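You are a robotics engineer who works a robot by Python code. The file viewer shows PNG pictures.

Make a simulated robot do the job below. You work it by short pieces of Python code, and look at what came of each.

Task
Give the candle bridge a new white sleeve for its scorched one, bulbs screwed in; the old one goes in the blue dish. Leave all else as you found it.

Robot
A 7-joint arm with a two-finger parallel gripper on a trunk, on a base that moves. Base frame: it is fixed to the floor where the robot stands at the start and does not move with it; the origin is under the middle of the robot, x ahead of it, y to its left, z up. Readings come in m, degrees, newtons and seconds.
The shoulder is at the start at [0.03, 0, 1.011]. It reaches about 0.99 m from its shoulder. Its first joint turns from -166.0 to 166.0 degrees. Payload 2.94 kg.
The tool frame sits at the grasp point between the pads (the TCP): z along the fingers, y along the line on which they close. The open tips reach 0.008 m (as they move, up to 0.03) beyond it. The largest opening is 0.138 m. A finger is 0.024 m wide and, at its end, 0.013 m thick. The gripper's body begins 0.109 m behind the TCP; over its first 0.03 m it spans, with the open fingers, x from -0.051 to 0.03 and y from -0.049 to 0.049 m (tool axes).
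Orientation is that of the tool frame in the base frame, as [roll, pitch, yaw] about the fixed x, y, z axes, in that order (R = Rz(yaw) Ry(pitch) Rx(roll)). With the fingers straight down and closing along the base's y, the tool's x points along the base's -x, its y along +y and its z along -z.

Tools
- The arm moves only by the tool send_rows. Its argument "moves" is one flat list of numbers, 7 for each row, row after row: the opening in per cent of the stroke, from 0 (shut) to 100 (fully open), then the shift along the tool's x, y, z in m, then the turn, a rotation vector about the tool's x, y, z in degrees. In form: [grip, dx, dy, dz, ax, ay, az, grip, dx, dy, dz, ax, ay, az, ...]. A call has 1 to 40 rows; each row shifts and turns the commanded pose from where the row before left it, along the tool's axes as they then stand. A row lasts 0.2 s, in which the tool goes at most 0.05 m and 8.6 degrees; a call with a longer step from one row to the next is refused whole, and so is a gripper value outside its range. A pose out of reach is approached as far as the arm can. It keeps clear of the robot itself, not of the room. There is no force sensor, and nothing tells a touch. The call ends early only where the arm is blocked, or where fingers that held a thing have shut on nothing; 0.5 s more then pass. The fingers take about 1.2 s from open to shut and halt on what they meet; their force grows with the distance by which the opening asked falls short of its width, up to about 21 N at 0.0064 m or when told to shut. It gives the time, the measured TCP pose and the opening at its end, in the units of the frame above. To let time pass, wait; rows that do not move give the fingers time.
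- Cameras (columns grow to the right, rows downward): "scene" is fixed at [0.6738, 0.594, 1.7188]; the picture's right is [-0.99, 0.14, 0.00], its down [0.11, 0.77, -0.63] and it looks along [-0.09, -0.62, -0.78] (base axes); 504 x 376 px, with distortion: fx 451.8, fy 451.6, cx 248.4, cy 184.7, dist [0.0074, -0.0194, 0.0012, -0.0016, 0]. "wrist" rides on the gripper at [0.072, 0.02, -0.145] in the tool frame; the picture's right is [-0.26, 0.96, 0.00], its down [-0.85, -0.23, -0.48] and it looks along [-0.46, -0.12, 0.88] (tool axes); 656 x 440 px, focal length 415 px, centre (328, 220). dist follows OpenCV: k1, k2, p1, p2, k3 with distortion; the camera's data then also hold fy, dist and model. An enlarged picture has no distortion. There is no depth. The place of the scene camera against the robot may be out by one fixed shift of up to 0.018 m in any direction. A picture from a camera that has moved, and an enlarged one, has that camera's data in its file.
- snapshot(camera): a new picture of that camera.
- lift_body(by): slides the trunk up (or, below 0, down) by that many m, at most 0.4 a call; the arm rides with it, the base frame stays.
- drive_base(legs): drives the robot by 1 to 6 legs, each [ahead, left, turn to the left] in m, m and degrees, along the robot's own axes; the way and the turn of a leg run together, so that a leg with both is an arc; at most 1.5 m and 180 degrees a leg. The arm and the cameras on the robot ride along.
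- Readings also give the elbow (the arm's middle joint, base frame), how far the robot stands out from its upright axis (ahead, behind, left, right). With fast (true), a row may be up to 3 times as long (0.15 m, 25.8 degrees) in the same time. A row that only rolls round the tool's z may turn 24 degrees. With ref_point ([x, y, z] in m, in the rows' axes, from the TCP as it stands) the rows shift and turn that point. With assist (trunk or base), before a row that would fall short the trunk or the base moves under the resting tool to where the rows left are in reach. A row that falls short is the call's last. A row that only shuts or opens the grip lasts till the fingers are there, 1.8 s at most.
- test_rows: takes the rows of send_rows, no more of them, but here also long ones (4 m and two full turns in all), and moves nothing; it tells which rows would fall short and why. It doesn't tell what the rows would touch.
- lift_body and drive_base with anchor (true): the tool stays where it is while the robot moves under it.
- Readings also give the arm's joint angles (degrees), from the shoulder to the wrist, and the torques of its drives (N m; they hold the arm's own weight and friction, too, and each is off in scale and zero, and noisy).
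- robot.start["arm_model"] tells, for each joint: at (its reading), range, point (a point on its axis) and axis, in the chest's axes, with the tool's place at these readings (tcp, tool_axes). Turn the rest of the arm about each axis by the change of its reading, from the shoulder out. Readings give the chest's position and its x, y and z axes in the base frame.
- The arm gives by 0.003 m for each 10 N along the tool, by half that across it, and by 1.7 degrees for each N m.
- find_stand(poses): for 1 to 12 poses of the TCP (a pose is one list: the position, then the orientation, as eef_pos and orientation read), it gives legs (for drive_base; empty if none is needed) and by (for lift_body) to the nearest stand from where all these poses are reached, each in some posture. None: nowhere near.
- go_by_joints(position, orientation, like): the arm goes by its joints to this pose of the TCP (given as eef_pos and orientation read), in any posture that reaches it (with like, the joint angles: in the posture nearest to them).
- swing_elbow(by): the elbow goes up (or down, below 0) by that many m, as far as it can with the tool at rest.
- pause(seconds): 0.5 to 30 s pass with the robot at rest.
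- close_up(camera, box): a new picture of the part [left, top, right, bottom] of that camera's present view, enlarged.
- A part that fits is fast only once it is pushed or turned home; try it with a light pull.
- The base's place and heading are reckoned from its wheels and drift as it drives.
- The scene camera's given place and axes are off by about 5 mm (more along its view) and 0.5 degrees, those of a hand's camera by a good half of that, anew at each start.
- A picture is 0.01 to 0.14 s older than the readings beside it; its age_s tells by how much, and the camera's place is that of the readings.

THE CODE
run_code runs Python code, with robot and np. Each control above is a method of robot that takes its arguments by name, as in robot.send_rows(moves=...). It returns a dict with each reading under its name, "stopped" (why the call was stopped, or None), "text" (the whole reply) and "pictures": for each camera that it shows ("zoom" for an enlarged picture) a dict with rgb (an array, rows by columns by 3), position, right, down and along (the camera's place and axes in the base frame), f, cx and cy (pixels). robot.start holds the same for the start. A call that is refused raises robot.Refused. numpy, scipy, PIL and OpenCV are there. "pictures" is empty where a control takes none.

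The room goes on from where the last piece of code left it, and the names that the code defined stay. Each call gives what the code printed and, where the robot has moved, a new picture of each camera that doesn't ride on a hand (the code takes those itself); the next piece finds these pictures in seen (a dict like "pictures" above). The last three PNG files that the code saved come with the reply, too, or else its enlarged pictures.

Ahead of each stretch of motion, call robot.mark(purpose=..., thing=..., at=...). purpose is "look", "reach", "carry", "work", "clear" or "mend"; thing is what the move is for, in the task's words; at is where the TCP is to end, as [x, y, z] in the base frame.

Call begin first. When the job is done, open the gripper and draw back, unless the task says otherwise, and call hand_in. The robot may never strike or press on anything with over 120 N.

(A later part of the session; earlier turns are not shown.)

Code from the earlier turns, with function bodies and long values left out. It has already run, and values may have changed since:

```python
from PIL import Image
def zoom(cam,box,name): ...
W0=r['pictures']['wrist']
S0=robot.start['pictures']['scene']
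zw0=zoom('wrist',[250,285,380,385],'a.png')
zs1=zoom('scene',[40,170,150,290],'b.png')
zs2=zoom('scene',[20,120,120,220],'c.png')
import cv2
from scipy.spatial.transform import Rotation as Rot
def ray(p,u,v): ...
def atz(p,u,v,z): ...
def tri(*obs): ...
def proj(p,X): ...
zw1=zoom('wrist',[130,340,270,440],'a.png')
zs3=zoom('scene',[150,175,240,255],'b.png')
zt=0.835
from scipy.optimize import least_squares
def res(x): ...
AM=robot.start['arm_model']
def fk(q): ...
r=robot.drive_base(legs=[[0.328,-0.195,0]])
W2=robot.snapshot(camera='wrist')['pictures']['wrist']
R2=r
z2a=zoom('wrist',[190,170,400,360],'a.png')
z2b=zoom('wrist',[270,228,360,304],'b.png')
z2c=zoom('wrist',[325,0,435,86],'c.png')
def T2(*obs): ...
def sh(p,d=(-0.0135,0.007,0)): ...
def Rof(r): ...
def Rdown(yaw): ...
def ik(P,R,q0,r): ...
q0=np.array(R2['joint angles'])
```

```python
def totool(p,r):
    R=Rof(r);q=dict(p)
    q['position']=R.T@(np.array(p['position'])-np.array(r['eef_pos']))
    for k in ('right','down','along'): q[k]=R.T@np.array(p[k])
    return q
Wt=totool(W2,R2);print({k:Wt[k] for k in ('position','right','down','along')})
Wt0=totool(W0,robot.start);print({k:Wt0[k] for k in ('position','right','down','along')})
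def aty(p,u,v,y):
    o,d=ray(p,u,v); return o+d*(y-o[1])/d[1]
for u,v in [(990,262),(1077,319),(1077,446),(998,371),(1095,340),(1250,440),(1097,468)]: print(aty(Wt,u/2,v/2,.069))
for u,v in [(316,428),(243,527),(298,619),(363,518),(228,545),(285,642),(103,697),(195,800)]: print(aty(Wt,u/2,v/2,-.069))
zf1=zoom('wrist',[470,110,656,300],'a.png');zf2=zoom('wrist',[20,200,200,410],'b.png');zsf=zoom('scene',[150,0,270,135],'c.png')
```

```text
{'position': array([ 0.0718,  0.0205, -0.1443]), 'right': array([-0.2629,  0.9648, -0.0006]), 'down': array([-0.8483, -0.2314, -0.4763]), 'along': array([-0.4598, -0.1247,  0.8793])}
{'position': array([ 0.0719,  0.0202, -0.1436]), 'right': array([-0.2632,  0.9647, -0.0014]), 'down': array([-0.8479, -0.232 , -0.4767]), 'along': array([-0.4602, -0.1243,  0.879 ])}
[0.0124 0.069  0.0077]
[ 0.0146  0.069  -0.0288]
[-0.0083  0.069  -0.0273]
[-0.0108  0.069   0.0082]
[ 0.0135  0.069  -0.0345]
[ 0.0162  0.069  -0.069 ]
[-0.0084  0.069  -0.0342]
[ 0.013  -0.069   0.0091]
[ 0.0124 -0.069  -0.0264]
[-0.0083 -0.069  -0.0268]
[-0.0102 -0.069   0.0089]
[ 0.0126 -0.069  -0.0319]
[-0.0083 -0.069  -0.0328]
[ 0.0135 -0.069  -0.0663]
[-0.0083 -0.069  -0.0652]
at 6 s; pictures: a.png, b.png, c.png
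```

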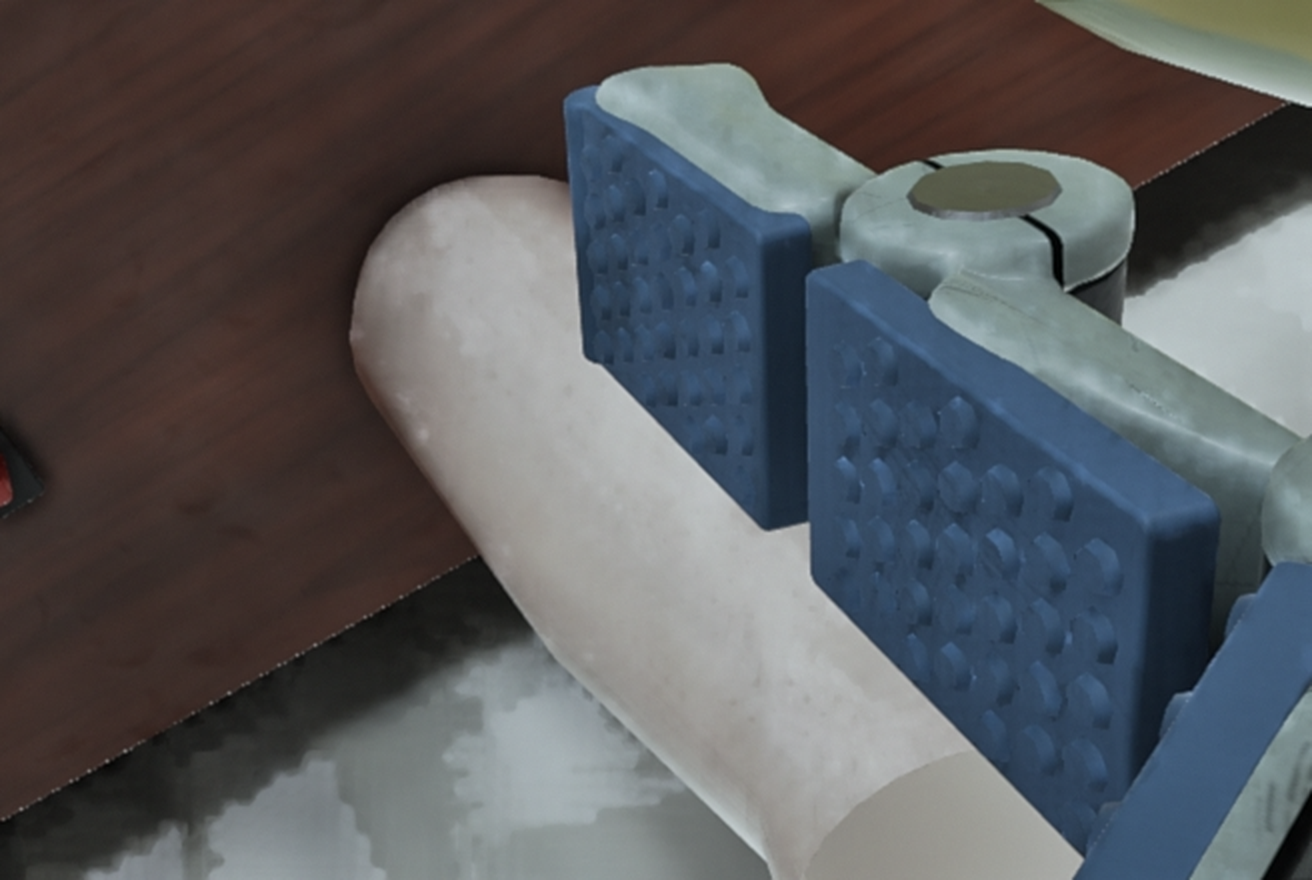

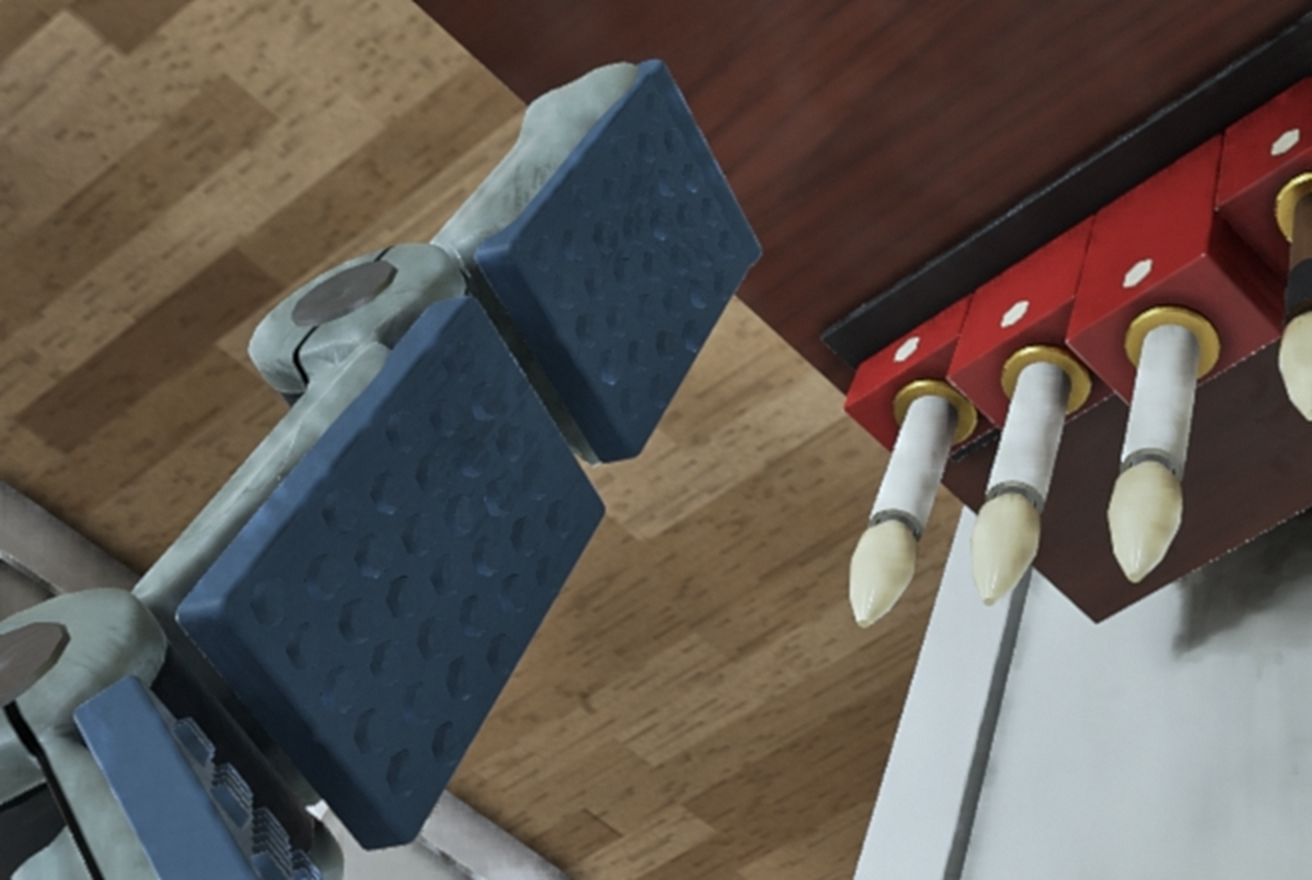

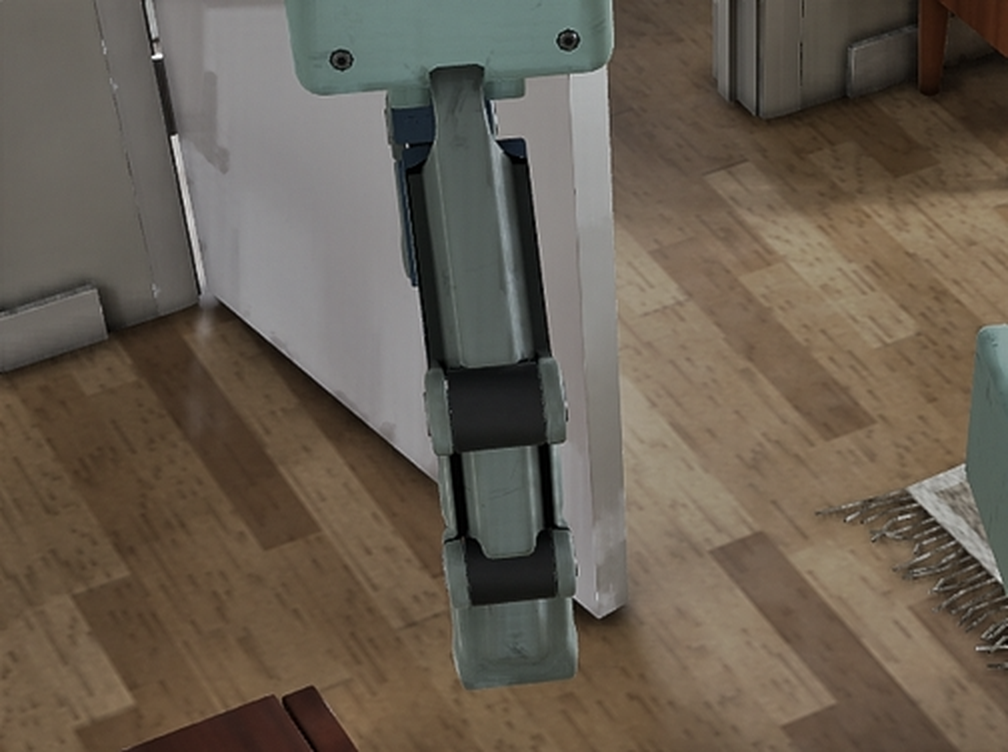

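```python
from scipy.spatial.transform import Slerp
ST={'P':np.array([0.6489,0.1048,1.3406]),'yaw':0.55,'g':100.0,'tilt':np.zeros(3)}
LOG=[]
def Rcmd(yaw,tilt): return Rot.from_rotvec(np.radians(tilt)).as_matrix()@Rdown(yaw)
def dense(pts,rad):
    pts=[np.array(p,float) for p in pts];out=[pts[0]]
    for i in range(1,len(pts)-1):
        a,b,c=pts[i-1:i+2];la=np.linalg.norm(a-b);lc=np.linalg.norm(c-b)
        rr=rad[i-1] if hasattr(rad,'__len__') else rad
        p=b+(a-b)/la*min(rr,la/2);q=b+(c-b)/lc*min(rr,lc/2)
        out+=list(np.linspace(out[-1],p,60)[1:])
        out+=[(1-t)**2*p+2*t*(1-t)*b+t*t*q for t in np.linspace(0,1,40)[1:]]
    out+=list(np.linspace(out[-1],pts[-1],200)[1:])
    return np.array(out)
def plan(pts,yaw=None,g=None,tilt=None,v=0.04,w=8.0,rad=0.04,rs=(0,1),gs=(0,1),acc=3):
    yaw=ST['yaw'] if yaw is None else yaw; g=ST['g'] if g is None else g
    tilt=ST['tilt'] if tilt is None else np.array(tilt,float)
    D=dense([ST['P']]+list(pts),rad)
    L=np.r_[0,np.cumsum(np.linalg.norm(np.diff(D,axis=0),axis=1))]
    s=L/L[-1] if L[-1]>1e-7 else np.linspace(0,1,len(L))
    fr=np.clip((s-rs[0])/(rs[1]-rs[0]),0,1);fg=np.clip((s-gs[0])/(gs[1]-gs[0]),0,1)
    ang=np.hypot(yaw-ST['yaw'],np.linalg.norm(tilt-ST['tilt']))
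    c=np.r_[0,np.cumsum(np.maximum(np.diff(L)/v,np.diff(fr)*ang/w)+1e-9)]
    N=1
    while True:
        k=np.arange(N)+.5;prof=np.minimum(1,np.minimum(k,N-k)/acc)
        if prof.sum()>=c[-1]:break
        N+=1
    cc=np.cumsum(prof)/prof.sum()*c[-1];seq=[]
    for x in cc:
        P=np.array([np.interp(x,c,D[:,j]) for j in range(3)]);f=np.interp(x,c,fr)
        seq.append({'P':P,'yaw':ST['yaw']+f*(yaw-ST['yaw']),'tilt':ST['tilt']+f*(tilt-ST['tilt']),'g':ST['g']+np.interp(x,c,fg)*(g-ST['g'])})
    return seq
def rows(seq):
    m=[];a=ST
    for b in seq:
        Ra=Rcmd(a['yaw'],a['tilt']);Rb=Rcmd(b['yaw'],b['tilt'])
        m+=[float(b['g'])]+[round(float(x),7) for x in Ra.T@(b['P']-a['P'])]+[round(float(x),5) for x in Rot.from_matrix(Ra.T@Rb).as_rotvec(degrees=True)];a=b
    return m
def run(seq):
    global LAST
    r=robot.send_rows(moves=rows(seq));ST.update(seq[-1]);LAST=r
    LOG.append((dict(ST),r))
    print(len(seq),'rows; cmd',ST['P'],round(ST['yaw'],1),'| got',r['eef_pos'],r['orientation'],'open',r['opening'],'stop',r['stopped'],'\n  q',r['joint angles'],'tau',r['joint torques'],'chest',r['chest position'])
    if r['stopped']: print(r['text'])
    return r
def grip(g): return run([dict(ST,g=g)])
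def shot(name=None):
    p=robot.snapshot(camera='wrist')['pictures']['wrist'];p['st']=dict(ST);p['r']=LAST
    if name: Image.fromarray(p['rgb']).resize((1312,880),Image.LANCZOS).save(name)
    return p
seq=plan([[0.933,0.011,1.17],[0.933,0.011,1.085]],yaw=-140,g=30,rad=0.1,rs=(0,.92),gs=(0,.7))
print(len(seq),robot.test_rows(moves=rows(seq))['text'])
```

```text
22 every row is in reach
at 6 s; pictures: scene
```

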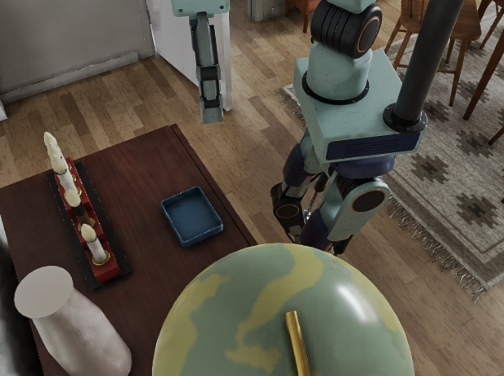

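```python
robot.mark(purpose='reach',thing='bulb of the scorched candle',at=[0.933,0.011,1.01])
r=run(seq);W3=shot('a.png')
print({k:totool(W3,r)[k] for k in ('position','right','down','along')})
print(proj(W3,[0.9333,0.0106,1.027])*2,proj(W3,[0.9333,0.0106,0.9005])*2)
```

```text
22 rows; cmd [0.933 0.011 1.085] -140.0 | got [0.9324, 0.0118, 1.0866] [-179.9, 0.0, 39.9] open 0.0419 stop None 
  q [-29.1, 44.4, -19.1, 67.3, 14.2, 70.4, 151.1] tau [-0.49, -21.47, -2.63, -7.47, 0.08, -0.07, -0.01] chest [0.3259, -0.1887, 1.2109]
{'position': array([ 0.0735,  0.0199, -0.1455]), 'right': array([-0.2625,  0.9649, -0.0011]), 'down': array([-0.8489, -0.2313, -0.4752]), 'along': array([-0.4588, -0.1239,  0.8798])}
[661.5632 322.0457] [659.8667 209.8484]
at 10 s; pictures: scene, a.png
```

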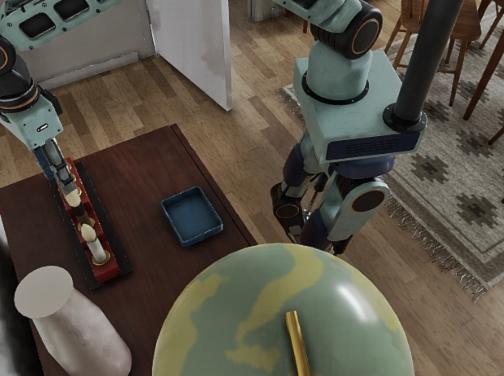

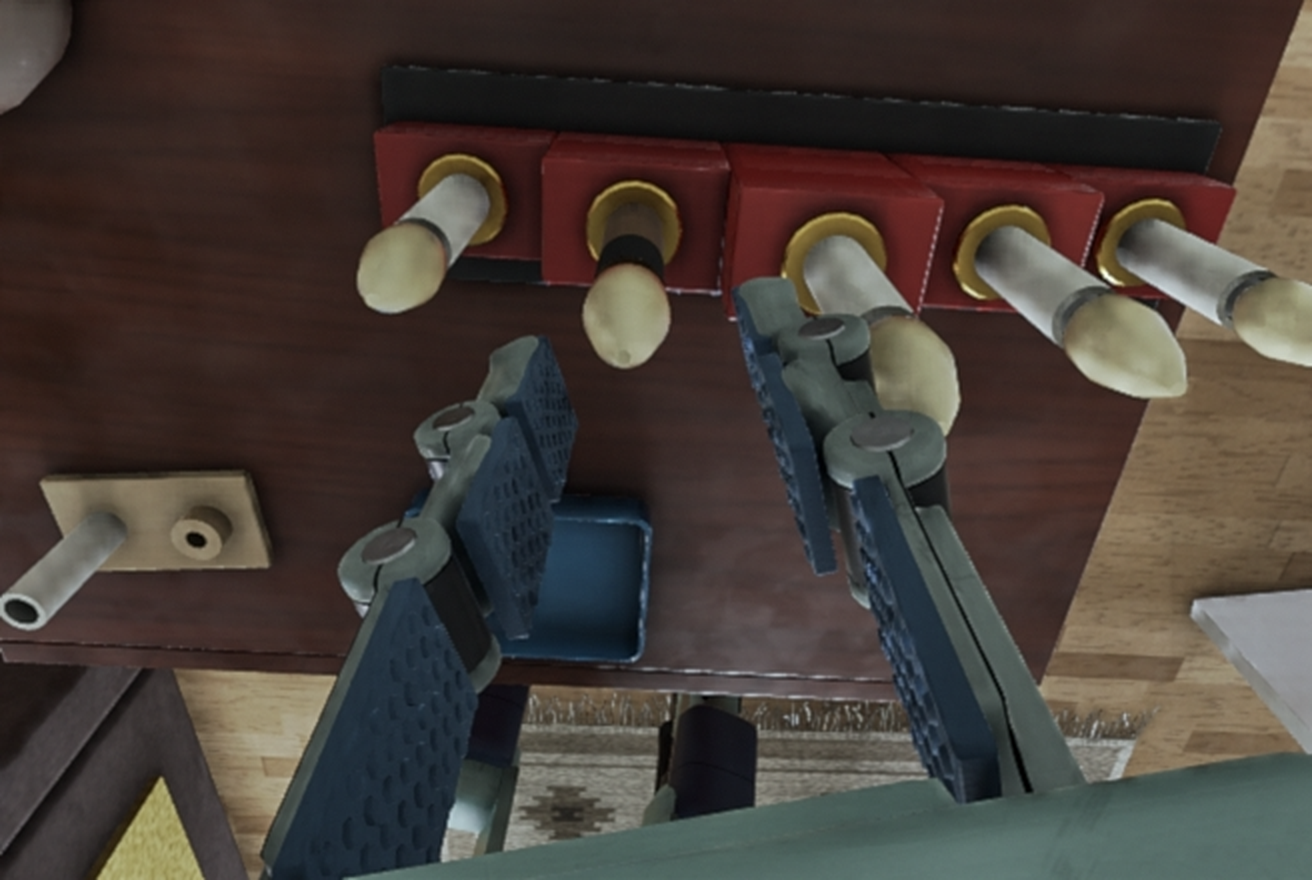

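```python
import time
from PIL import ImageDraw
def hires(p,boxes=None,k=4):
    H=cv2.resize(p['rgb'],None,fx=k,fy=k,interpolation=cv2.INTER_CUBIC);w,h=656//k,440//k
    if boxes is None: boxes=[(i*w,j*h) for i in range(k) for j in range(k)]
    for (l,t) in boxes:
        z=robot.close_up(camera='wrist',box=[l,t,l+w,t+h])['pictures']['zoom']
        ox=328*k-z['cx'];oy=220*k-z['cy']
        assert abs(ox-l*k)<.2 and abs(oy-t*k)<.2 and abs(z['f']-p['f']*k)<1,(ox,oy,z['f'],l,t)
        H[t*k:t*k+440,l*k:l*k+656]=z['rgb']
    q=dict(p);q.update(rgb=H,f=z['f'],cx=328*k,cy=220*k);return q
def mosaic(p,pts,name,half=40,s=4,cols=4,gain=1.0):
    n=len(pts);W=2*half*s;M=Image.new('RGB',(W*min(cols,n),W*((n+cols-1)//cols)))
    I=Image.fromarray(np.clip(p['rgb']*gain,0,255).astype(np.uint8))
    for i,(u,v) in enumerate(pts):
        u0,v0=int(round(u))-half,int(round(v))-half
        c=I.crop((u0,v0,u0+2*half,v0+2*half)).resize((W,W),Image.BICUBIC);d=ImageDraw.Draw(c)
        x,y=(u-u0)*s,(v-v0)*s
        for a,b in ((-12,-3),(3,12)): d.line([x+a,y,x+b,y],fill=(0,255,0));d.line([x,y+a,x,y+b],fill=(0,255,0))
        d.text((3,3),f'{i}: {u:.1f},{v:.1f}',fill=(255,255,0));d.rectangle([0,0,W,W],outline=(255,255,255))
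        M.paste(c,(W*(i%cols),W*(i//cols)))
    M.save(name)
    def back(i,x,y):
        u,v=pts[i];return (int(round(u))-half+(x-W*(i%cols))/s,int(round(v))-half+(y-W*(i//cols))/s)
    return back
t=time.time(); H3=hires(W3); print(time.time()-t)
pts=[(624,356),(371,298),(1181,388),(635,222),(196,539),(20,610),(271,567),(41,479),(383,67),(1221,121),(545,337),(578,420),(735,290),(250,472),(1003,253),(1145,243)]
bk=mosaic(H3,[(2*u,2*v) for u,v in pts],'a.png',half=54,s=3,gain=1.4)
zs4=zoom('scene',[10,110,130,230],'b.png')
```

```text
9.971160650253296
at 10 s; pictures: a.png, b.png
```

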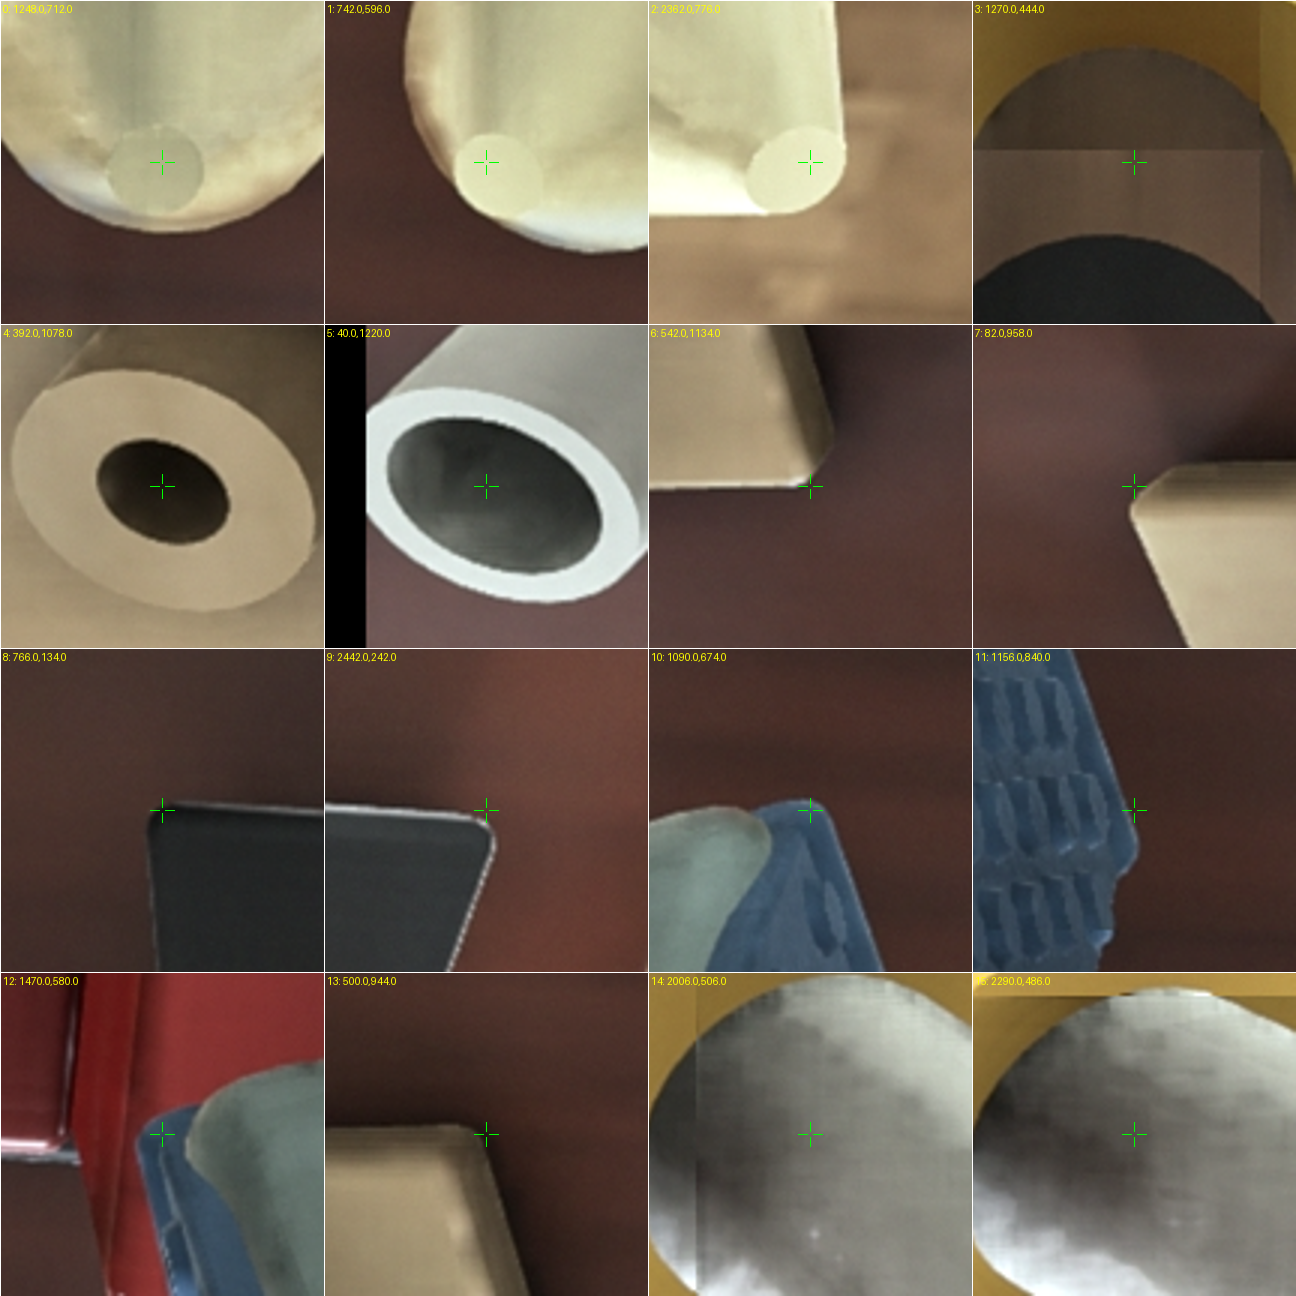

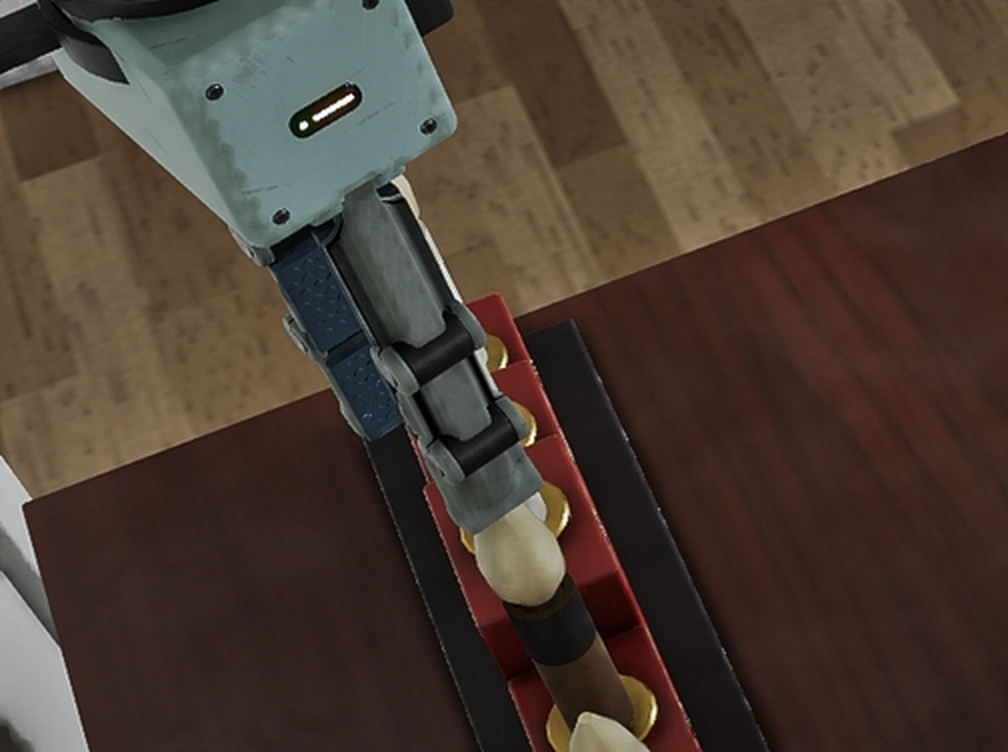

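```python
a_=np.array([-0.4596,-0.1252,0.8793]);a_/=np.linalg.norm(a_);r_=np.cross(a_,[0,0,1]);r_/=np.linalg.norm(r_);Rm0=np.c_[r_,np.cross(a_,r_),a_];pm0=np.array([0.0723,0.0199,-0.1447])
print(Rm0.T)
def nrm(p,u,v): return np.array([(u-p['cx'])/p['f'],(v-p['cy'])/p['f']])
def camR(p): return Rot.from_matrix(np.c_[p['right'],p['down'],p['along']]).as_matrix()
def toolpose(p,r):
    R1=camR(p)@Rm0.T;P1=np.array(p['position'])-R1@pm0
    R=Rot.from_matrix([R1,Rof(r)]).mean().as_matrix()
    return (P1+np.array(r['eef_pos']))/2,R,P1,Rot.from_matrix(R1).as_euler('xyz',degrees=True)
for p,rr in((W0,robot.start),(W2,R2),(W3,W3['r'])): print(toolpose(p,rr)[2:],rr['eef_pos'],rr['orientation'])
VIEWS={'0':toolpose(W0,robot.start)[:2],'2':toolpose(W2,R2)[:2],'3':toolpose(W3,W3['r'])[:2]}
OBS=[]
def ob(view,name,p,u,v,s=0.0004,k=2): OBS.append((view,name,nrm(p,u/k,v/k),s))
ob('2','tip2',z2b,635,825);ob('2','tip1',z2b,1114,390);ob('2','tip3',z2a,543,776,.0008);ob('2','tip4',z2a,383,803,.0008);ob('2','tip5',z2a,244,828,.0008);ob('2','ring2',z2b,662,263,.0008)
ob('2','sl',z2c,887,316);ob('2','hole',z2c,488,579);ob('2','matA',z2a,1060,214,.0015);ob('2','matB',z2a,197,514,.0015);ob('2','matC',z2a,928,36,.0015)
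ob('S','tip2',zs1,337,119,.001);ob('S','tip1',zs1,435,341,.001);ob('S','tip3',zs2,378,259,.001);ob('S','tip4',zs2,349,169,.001);ob('S','tip5',zs2,322,91,.001);ob('S','ring2',zs1,451,344,.001)
ob('S','matC',zs1,735,632,.001);ob('S','matB',zs2,591,307,.001);ob('S','matD',zs2,326,410,.001)
ob('0','sl',zw0,755,711);ob('0','hole',zw0,490,599)
for i,(a,b,c) in enumerate([((146,510),(533,110),(410,236)),((662,200),(756,466),(540,131)),((1057,517),(394,627),(618,238)),((551,789),(190,255),(494,331))]):
    ob('0',f'd{i}',zw1,*a,.002);ob('S',f'd{i}',zs3,*b,.002);ob('2',f'd{i}',W2,*c,.003)
for n,i,x,y,s in [('tip2',0,155,169,.0004),('tip1',1,498,176,.0004),('tip4',2,797,169,.0005),('hole',4,163,491,.0004),('sl',5,495,495,.0005),('matA',8,149,815,.002),('matD',9,494,832,.002)]: ob('3',n,H3,*bk(i,x,y),s,1)
ob('3','ring2',W3,634.5,226,.002)
# finger points: (pair name, x key, y, pixel)
FO=[]
def fo(name,xk,y,p,u,v,s=.003,k=2): FO.append((name,xk,y,nrm(p,u/k,v/k),s))
for n,xk,l,rr in [('t','+',(658,62),(565,97)),('t','-',(762,255),(586,358)),('r','+',(490,258),(762,238)),('r','-',(637,456),(766,528)),('t2','+',(468,297),(808,283)),('t2','-',(605,512),(813,580)),('r2','+',(213,612),(1143,525)),('r2','-',(412,842),None)]:
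    fo(n,xk,-.069,zf2,*l)
    if rr: fo(n,xk,.069,zf1,*rr)
fo('t30','+',-.021,H3,*bk(10,825,803),k=1);fo('t30','-',-.021,H3,*bk(11,1139,855),k=1);fo('t30','+',.021,H3,*bk(12,135,1130),k=1)
SY=[('p1',nrm(zf2,345/2,293/2),nrm(zf1,985/2,187/2)),('p2',nrm(W3,455/2,417/2),nrm(W3,822/2,328/2)),('p3',nrm(W3,388/2,546/2),nrm(W3,883/2,434/2))]
X0={'tip2':[.933,.01,1.027],'tip1':[.906,.078,.997],'tip3':[.96,-.057,1.056],'tip4':[.987,-.125,1.025],'tip5':[1.015,-.194,.995],'ring2':[.933,.01,.9],'sl':[.64,.207,.912],'hole':[.664,.155,.855],'matA':[.93,.138,.839],'matB':[.983,-.24,.839],'matC':[.846,.102,.839],'matD':[1.067,-.203,.839],'d0':[.688,-.096,.86],'d1':[.641,.023,.86],'d2':[.729,.057,.86],'d3':[.777,-.061,.86]}
VERT=[('tip2','ring2',.0004)]
def BA(verbose=True):
    global PTS,PM,RM,VP
    names=list(X0);vn=list(VIEWS);fz=sorted({f[0] for f in FO})
    def unpack(x):
        i=0
        def take(n):
            nonlocal i;i+=n;return x[i-n:i]
        return dict(m=take(6),S=take(6),odo=take(3),w=take(2),V={v:take(6) for v in vn},X={n:take(3) for n in names},fz={n:take(1)[0] for n in fz},sy={s[0]:take(3) for s in SY})
    x0=np.r_[np.zeros(15),.011,0,np.zeros(6*len(vn)),np.ravel([X0[n] for n in names]),np.zeros(len(fz)),np.tile([.012,.04,-.02],len(SY))]
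    def pose(d,v):
        P,R=VIEWS[v];e=d['V'][v];P=P+e[:3];R=Rot.from_rotvec(e[3:]).as_matrix()@R
        if v=='0':
            Q=Rot.from_rotvec([0,0,d['odo'][2]]).as_matrix();P=Q@P+[d['odo'][0],d['odo'][1],0];R=Q@R
        return P,R
    def f(x,show=False):
        d=unpack(x);pm=pm0+d['m'][:3];Rm=Rot.from_rotvec(d['m'][3:]).as_matrix()@Rm0
        out=[d['m']/np.r_[[.003]*3,[.006]*3],d['S']/np.r_[[.02]*3,[.015]*3],d['odo']/.02,d['w'][1:]/.0007]
        cams={'S':(S0['position']+d['S'][:3],Rot.from_rotvec(d['S'][3:]).as_matrix()@camR(S0))}
        for v in vn:
            out.append(d['V'][v]/np.r_[[.0004]*3,[.0008]*3]);P,R=pose(d,v);cams[v]=(P+R@pm,R@Rm)
        def pr(c,X): q=c[1].T@(X-c[0]);return q[:2]/q[2]
        for v,n,uv,s in OBS:
            e=(pr(cams[v],d['X'][n])-uv)/s;out.append(e)
            if show and np.abs(e).max()>1.8:print('  res',v,n,e)
        for n,xk,y,uv,s in FO:
            e=(pr((pm,Rm),np.array([d['w'][0]*(1 if xk=='+' else -1),y+np.sign(y)*d['w'][1],d['fz'][n]]))-uv)/s;out.append(e)
            if show and np.abs(e).max()>1.8:print('  res',n,xk,y,e)
        for n,l,r in SY:
            X=d['sy'][n];out+=[(pr((pm,Rm),X*[1,-1,1])-l)/.002,(pr((pm,Rm),X)-r)/.002]
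        for a,b,s in VERT: out.append((d['X'][a]-d['X'][b])[:2]/s)
        return np.concatenate(out)
    s=least_squares(f,x0,x_scale=.001,loss='soft_l1',f_scale=2);d=unpack(s.x)
    sd=unpack(np.sqrt(np.diag(np.linalg.inv(s.jac.T@s.jac))))
    PTS=d['X'];PM=pm0+d['m'][:3];RM=Rot.from_rotvec(d['m'][3:]).as_matrix()@Rm0;VP={v:pose(d,v) for v in vn}
    if verbose:
        f(s.x,True);print('cost',s.cost,len(s.fun)-len(x0),'mount',d['m'],sd['m'],'\nS',d['S'],'odo',d['odo'],'w',d['w'],{k:round(float(v),4) for k,v in d['fz'].items()},d['sy'])
        for v in vn: print(v,d['V'][v],VP[v][0])
        for n in names: print(n,PTS[n],sd['X'][n])
    return d
d=BA()
```

```text
[[-0.2628  0.9648  0.    ]
 [-0.8484 -0.2311 -0.4763]
 [-0.4596 -0.1252  0.8793]]
(array([0.3279, 0.2911, 1.1411]), array([-179.9707,    0.0439, -179.9212])) [0.3274, 0.2907, 1.1421] [-179.9, 0.0, -179.9]
(array([0.6494, 0.1056, 1.3404]), array([ 179.9671,    0.0097, -179.403 ])) [0.6489, 0.105, 1.3408] [180.0, 0.0, -179.4]
(array([0.9335, 0.0125, 1.0873]), array([-179.9764,   -0.054 ,   39.924 ])) [0.9324, 0.0118, 1.0866] [-179.9, 0.0, 39.9]
  res 3 ring2 [0.0652 1.874 ]
  res t - -0.069 [-1.8671 -1.256 ]
  res t - 0.069 [ 1.3708 -2.4038]
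  res r + -0.069 [ 2.848 -1.285]
  res r2 + -0.069 [ 1.848  -0.0155]
  res r2 - -0.069 [0.2736 2.0496]
cost 26.74510925926237 71 mount [-0.0029 -0.0005 -0.0002 -0.0011 -0.0001 -0.0058] [0.0005 0.0003 0.003  0.0011 0.0015 0.0013] 
S [-0.0089 -0.0097 -0.0082  0.0012 -0.0018 -0.0072] odo [-0.0024 -0.0021 -0.001 ] w [ 0.0114 -0.0004] {'r': -0.0277, 'r2': -0.0669, 't': 0.0054, 't2': -0.0343, 't30': 0.0252} {'p1': array([ 0.0121,  0.0814, -0.0298]), 'p2': array([ 0.0117,  0.0344, -0.0075]), 'p3': array([ 0.0119,  0.0353, -0.0481])}
0 [-0. -0. -0.  0.  0. -0.] [0.3256 0.2885 1.1416]
2 [ 0.     -0.0001  0.0001  0.     -0.     -0.0002] [0.6492 0.1052 1.3407]
3 [-0.      0.0001 -0.     -0.0002  0.0002  0.0001] [0.933  0.0123 1.0869]
tip2 [0.9242 0.0159 1.0442] [0.0004 0.0004 0.0031]
tip1 [0.8987 0.0804 1.0143] [0.0004 0.0004 0.0031]
tip3 [ 0.9499 -0.0492  1.0732] [0.0015 0.001  0.0035]
tip4 [ 0.9747 -0.1133  1.0439] [0.0005 0.0008 0.0032]
tip5 [ 1.0008 -0.1786  1.0137] [0.002  0.0018 0.0039]
ring2 [0.9245 0.0159 0.9221] [0.0006 0.0005 0.0034]
sl [0.6395 0.204  0.9267] [0.0006 0.0006 0.0032]
hole [0.6643 0.1542 0.871 ] [0.0006 0.0005 0.0033]
matA [0.9254 0.1328 0.8573] [0.0007 0.0008 0.0038]
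matB [ 0.9727 -0.2301  0.8585] [0.0026 0.0032 0.0055]
matC [0.8428 0.1009 0.8584] [0.0013 0.0012 0.0044]
matD [ 1.0555 -0.1984  0.8565] [0.0015 0.0038 0.0065]
d0 [ 0.6887 -0.0898  0.8754] [0.0017 0.0021 0.0042]
d1 [0.6429 0.0241 0.8763] [0.0015 0.0015 0.004 ]
d2 [0.7294 0.0571 0.8754] [0.0017 0.0015 0.004 ]
d3 [ 0.7747 -0.0555  0.8747] [0.0018 0.002  0.0042]
at 10 s; pictures: none, as the robot has not moved
```

```python
def cal(p,pose):
    P,R=pose;q=dict(p);q['position']=P+R@PM;C=R@RM;q['right'],q['down'],q['along']=C.T;return q
def sil(p,u,v,xy):
    o,d=ray(p,u,v);t=((np.array(xy)-o[:2])@d[:2])/(d[:2]@d[:2]);X=o+t*d;return np.linalg.norm(X[:2]-xy),X[2]
def oncyl(p,u,v,xy,r):
    o,d=ray(p,u,v);q=o[:2]-xy;a=d[:2]@d[:2];b=q@d[:2];t=(-b-np.sqrt(b*b-a*(q@q-r*r)))/a;return (o+t*d)[2]
c2=PTS['tip2'][:2];p=cal(z2b,VP['2'])
print('sleeve r',sil(p,578,330,c2),sil(p,736,330,c2),sil(p,565,500,c2),sil(p,734,500,c2),'bulb',sil(p,543,672,c2),sil(p,739,672,c2))
print('base',oncyl(p,661,201,c2,.0108),'black',oncyl(p,654,386,c2,.0108),'top',oncyl(p,650,497,c2,.0108))
p=cal(z2c,VP['2']);print('spare',[np.linalg.norm(atz(p,u/2,v/2,PTS['sl'][2])-PTS['sl']) for u,v in [(798,322),(977,308),(821,322),(954,310)]],'hole',[np.linalg.norm(atz(p,u/2,v/2,PTS['hole'][2])-PTS['hole']) for u,v in [(446,580),(529,578),(583,575)]])
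p=cal(zw0,VP['0']);print('spare base',oncyl(p,755/2*2/1 if False else 755,305,PTS['sl'][:2],.0108) if False else oncyl(p,755/2,305/2,PTS['sl'][:2],.0108))
p=cal(z2b,VP['2'])
h=lambda *a:(a[0]/2,a[1]/2)
print('sleeve r',sil(p,*h(578,330),c2),sil(p,*h(736,330),c2),'bulb',sil(p,*h(543,672),c2),sil(p,*h(739,672),c2))
print('base',oncyl(p,*h(661,201),c2,.0108),'black',oncyl(p,*h(654,386),c2,.0108),'top',oncyl(p,*h(650,497),c2,.0108))
def overlay(p,circles,box,name,s=2,gain=1.0):
    I=Image.fromarray(np.clip(p['rgb']*float(gain),0,255).astype(np.uint8)).crop(box);I=I.resize((I.width*s,I.height*s),Image.BICUBIC);d=ImageDraw.Draw(I)
    for (c,r,*col) in circles:
        t=np.linspace(0,2*np.pi,49);uv=(proj(p,np.array(c)+r*np.c_[np.cos(t),np.sin(t),0*t])-box[:2])*s
        for u,v in uv: d.ellipse([u-1,v-1,u+1,v+1],fill=col[0] if col else (0,255,0))
    I.save(name)
t4=PTS['tip4'];overlay(cal(H3,VP['3']),[(t4-[0,0,.030],.0125),(t4-[0,0,.052],.0108,(255,0,0)),(t4-[0,0,.122],.0108,(255,0,0))],(1880,380,2440,840),'a.png')
```

```text
sleeve r (np.float64(0.06235174494177343), np.float64(1.0226981397923907)) (np.float64(0.09892885300034925), np.float64(1.0417525843997972)) (np.float64(0.055606151858566856), np.float64(1.0808087574678262)) (np.float64(0.09152157679677889), np.float64(1.0954597195569242)) bulb (np.float64(0.04813028408964647), np.float64(1.1299279817714603)) (np.float64(0.08655449176165146), np.float64(1.1423004595920394))
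code16:6: RuntimeWarning: invalid value encountered in sqrt
  o,d=ray(p,u,v);q=o[:2]-xy;a=d[:2]@d[:2];b=q@d[:2];t=(-b-np.sqrt(b*b-a*(q@q-r*r)))/a;return (o+t*d)[2]
base nan black nan top nan
spare [np.float64(0.010650119223853904), np.float64(0.010781997850689801), np.float64(0.007892149645503806), np.float64(0.008031933050895307)] hole [np.float64(0.0057890881800558335), np.float64(0.0054725355466748605), np.float64(0.01279301544977972)]
spare base 0.8569267312906357
sleeve r (np.float64(0.010815872717875222), np.float64(0.9412651932476644)) (np.float64(0.010581619617122404), np.float64(0.9395384621058317)) bulb (np.float64(0.012029551187997254), np.float64(1.0165689152184407)) (np.float64(0.01181352364377132), np.float64(1.0149168726225988))
base 0.9242096249347179 black 0.9693153872828125 top 0.9938631974571829
at 10 s; pictures: a.png
```

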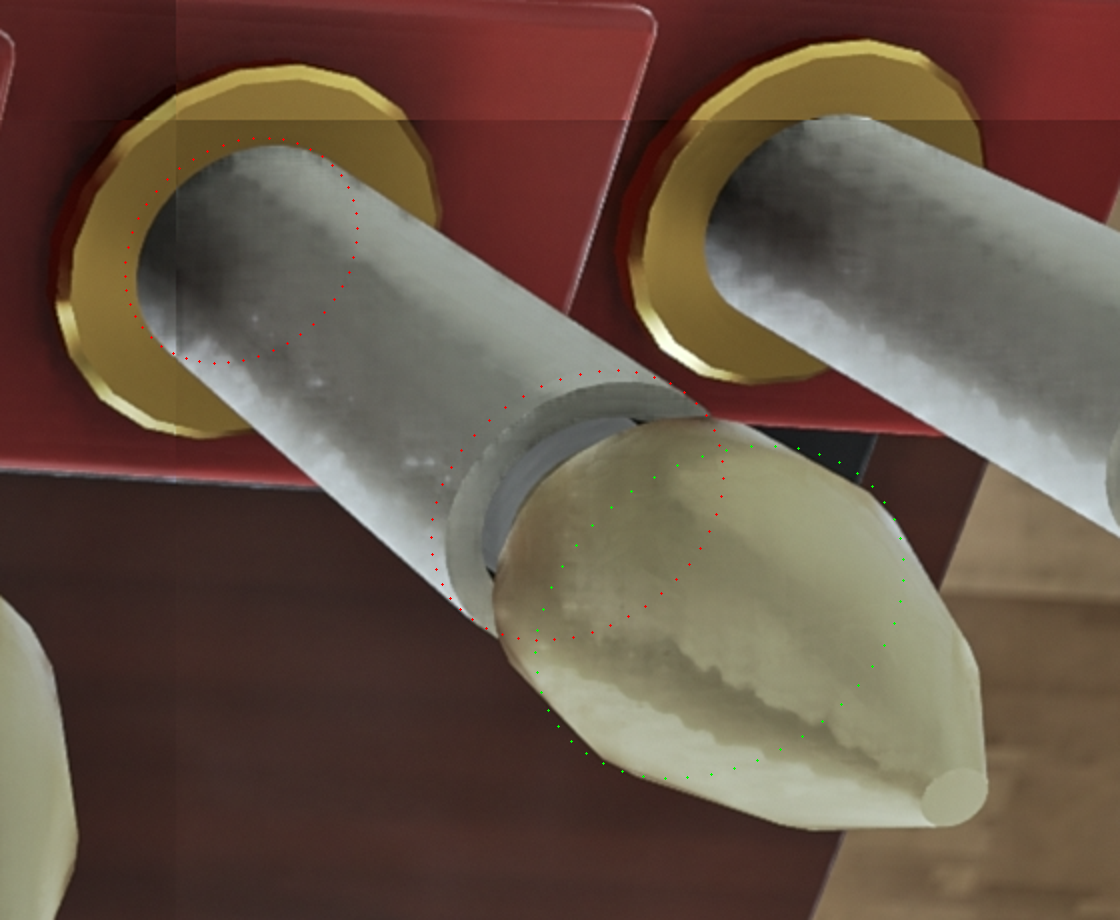

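```python
robot.mark(purpose='reach',thing='bulb of the scorched candle',at=[0.9243,0.0159,1.029])
r=run(plan([[0.9243,0.0152,1.065],[0.9243,0.0152,1.028]],v=0.015,rad=0.012,acc=2))
W4=shot('a.png');H4=hires(W4);VIEWS['4']=toolpose(W4,r)[:2];print(toolpose(W4,r)[2:])
p=cal(H4,VIEWS['4']);nm=['tip2','tip1','tip4','hole','sl','matA','matD','tip3']
bk=mosaic(H4,[proj(p,PTS[n]) for n in nm],'b.png',half=54,s=3,gain=1.3)
```

```text
6 rows; cmd [0.9243 0.0152 1.028 ] -140.0 | got [0.9254, 0.0169, 1.0284] [-179.9, 0.0, 39.9] open 0.0419 stop None 
  q [-29.9, 46.9, -18.4, 73.0, 15.2, 62.4, 150.5] tau [-0.26, -21.9, -2.69, -7.19, 0.01, -0.05, 0.0] chest [0.3261, -0.1887, 1.2109]
(array([0.9252, 0.0155, 1.0274]), array([-179.9716,   -0.0734,   40.0094]))
at 12 s; pictures: scene, a.png, b.png
```

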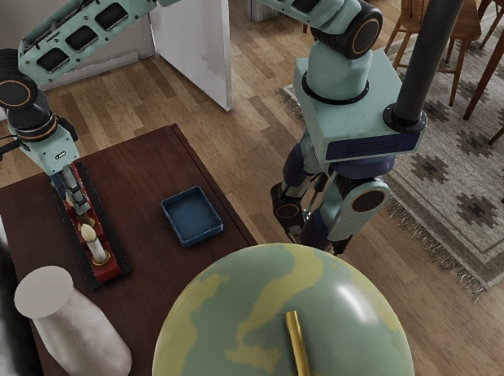

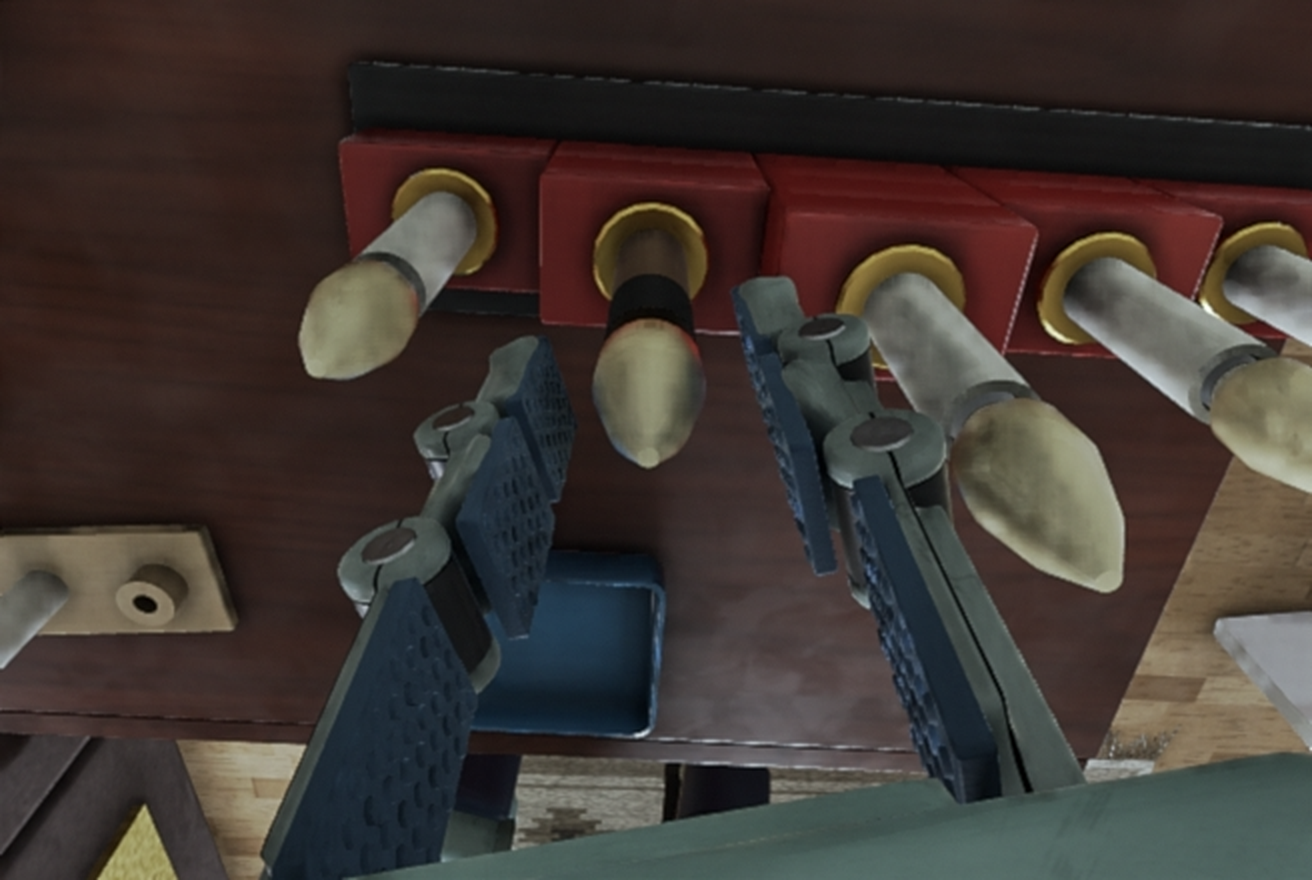

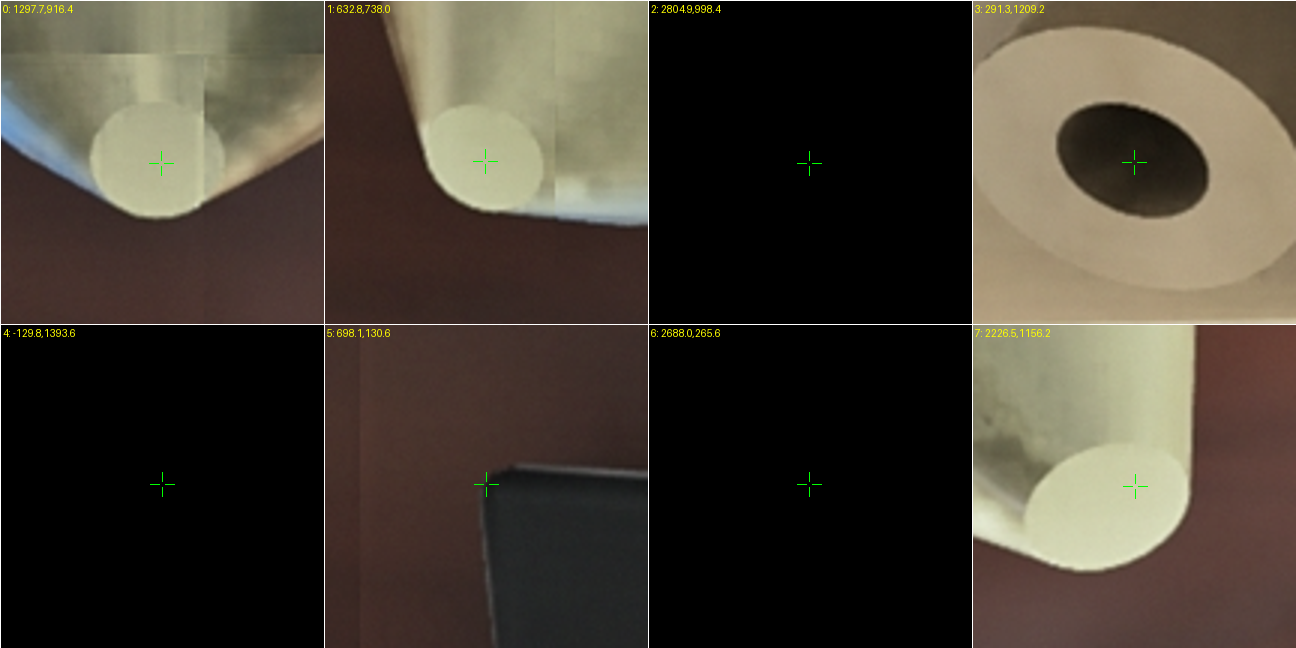

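```python
for n,i,x,y,s in [('tip2',0,157,160,.0004),('tip1',1,485,158,.0004),('hole',3,1133,160,.0004),('matA',5,483,484,.002),('tip3',7,1107,507,.0005)]: ob('4',n,H4,*bk(i,x,y),s,1)
d=BA(False);print(d['m'],PTS['tip2'],VP['4'][0],PTS['hole'],PTS['sl'])
dl=PTS['tip2']-VP['4'][0];dl[2]=0;print(dl)
assert np.linalg.norm(dl)<0.002
robot.mark(purpose='reach',thing='bulb of the scorched candle',at=list(ST['P']+dl))
P=ST['P']+dl
r=run([dict(ST,P=P,g=24),dict(ST,P=P,g=14)])
W5=shot('a.png');print(toolpose(W5,r)[2:])
z5=zoom('wrist',[246,130,410,240],'b.png')
```

```text
[-0.0028 -0.0005 -0.0002 -0.0014  0.0001 -0.0059] [0.9241 0.0159 1.044 ] [0.9253 0.0162 1.028 ] [0.6642 0.1544 0.8706] [0.6393 0.2042 0.9264]
[-0.0012 -0.0002  0.    ]
2 rows; cmd [0.9231 0.015  1.028 ] -140.0 | got [0.9238, 0.0159, 1.029] [-179.9, 0.0, 39.9] open 0.0228 stop None 
  q [-29.9, 46.6, -18.4, 73.5, 15.2, 62.2, 150.4] tau [-0.56, -21.81, -2.88, -7.23, -0.04, -0.17, 0.06] chest [0.326, -0.1887, 1.2109]
(array([0.923 , 0.0158, 1.0269]), array([-179.8336,   -0.1543,   40.0223]))
at 13 s; pictures: scene, a.png, b.png
```

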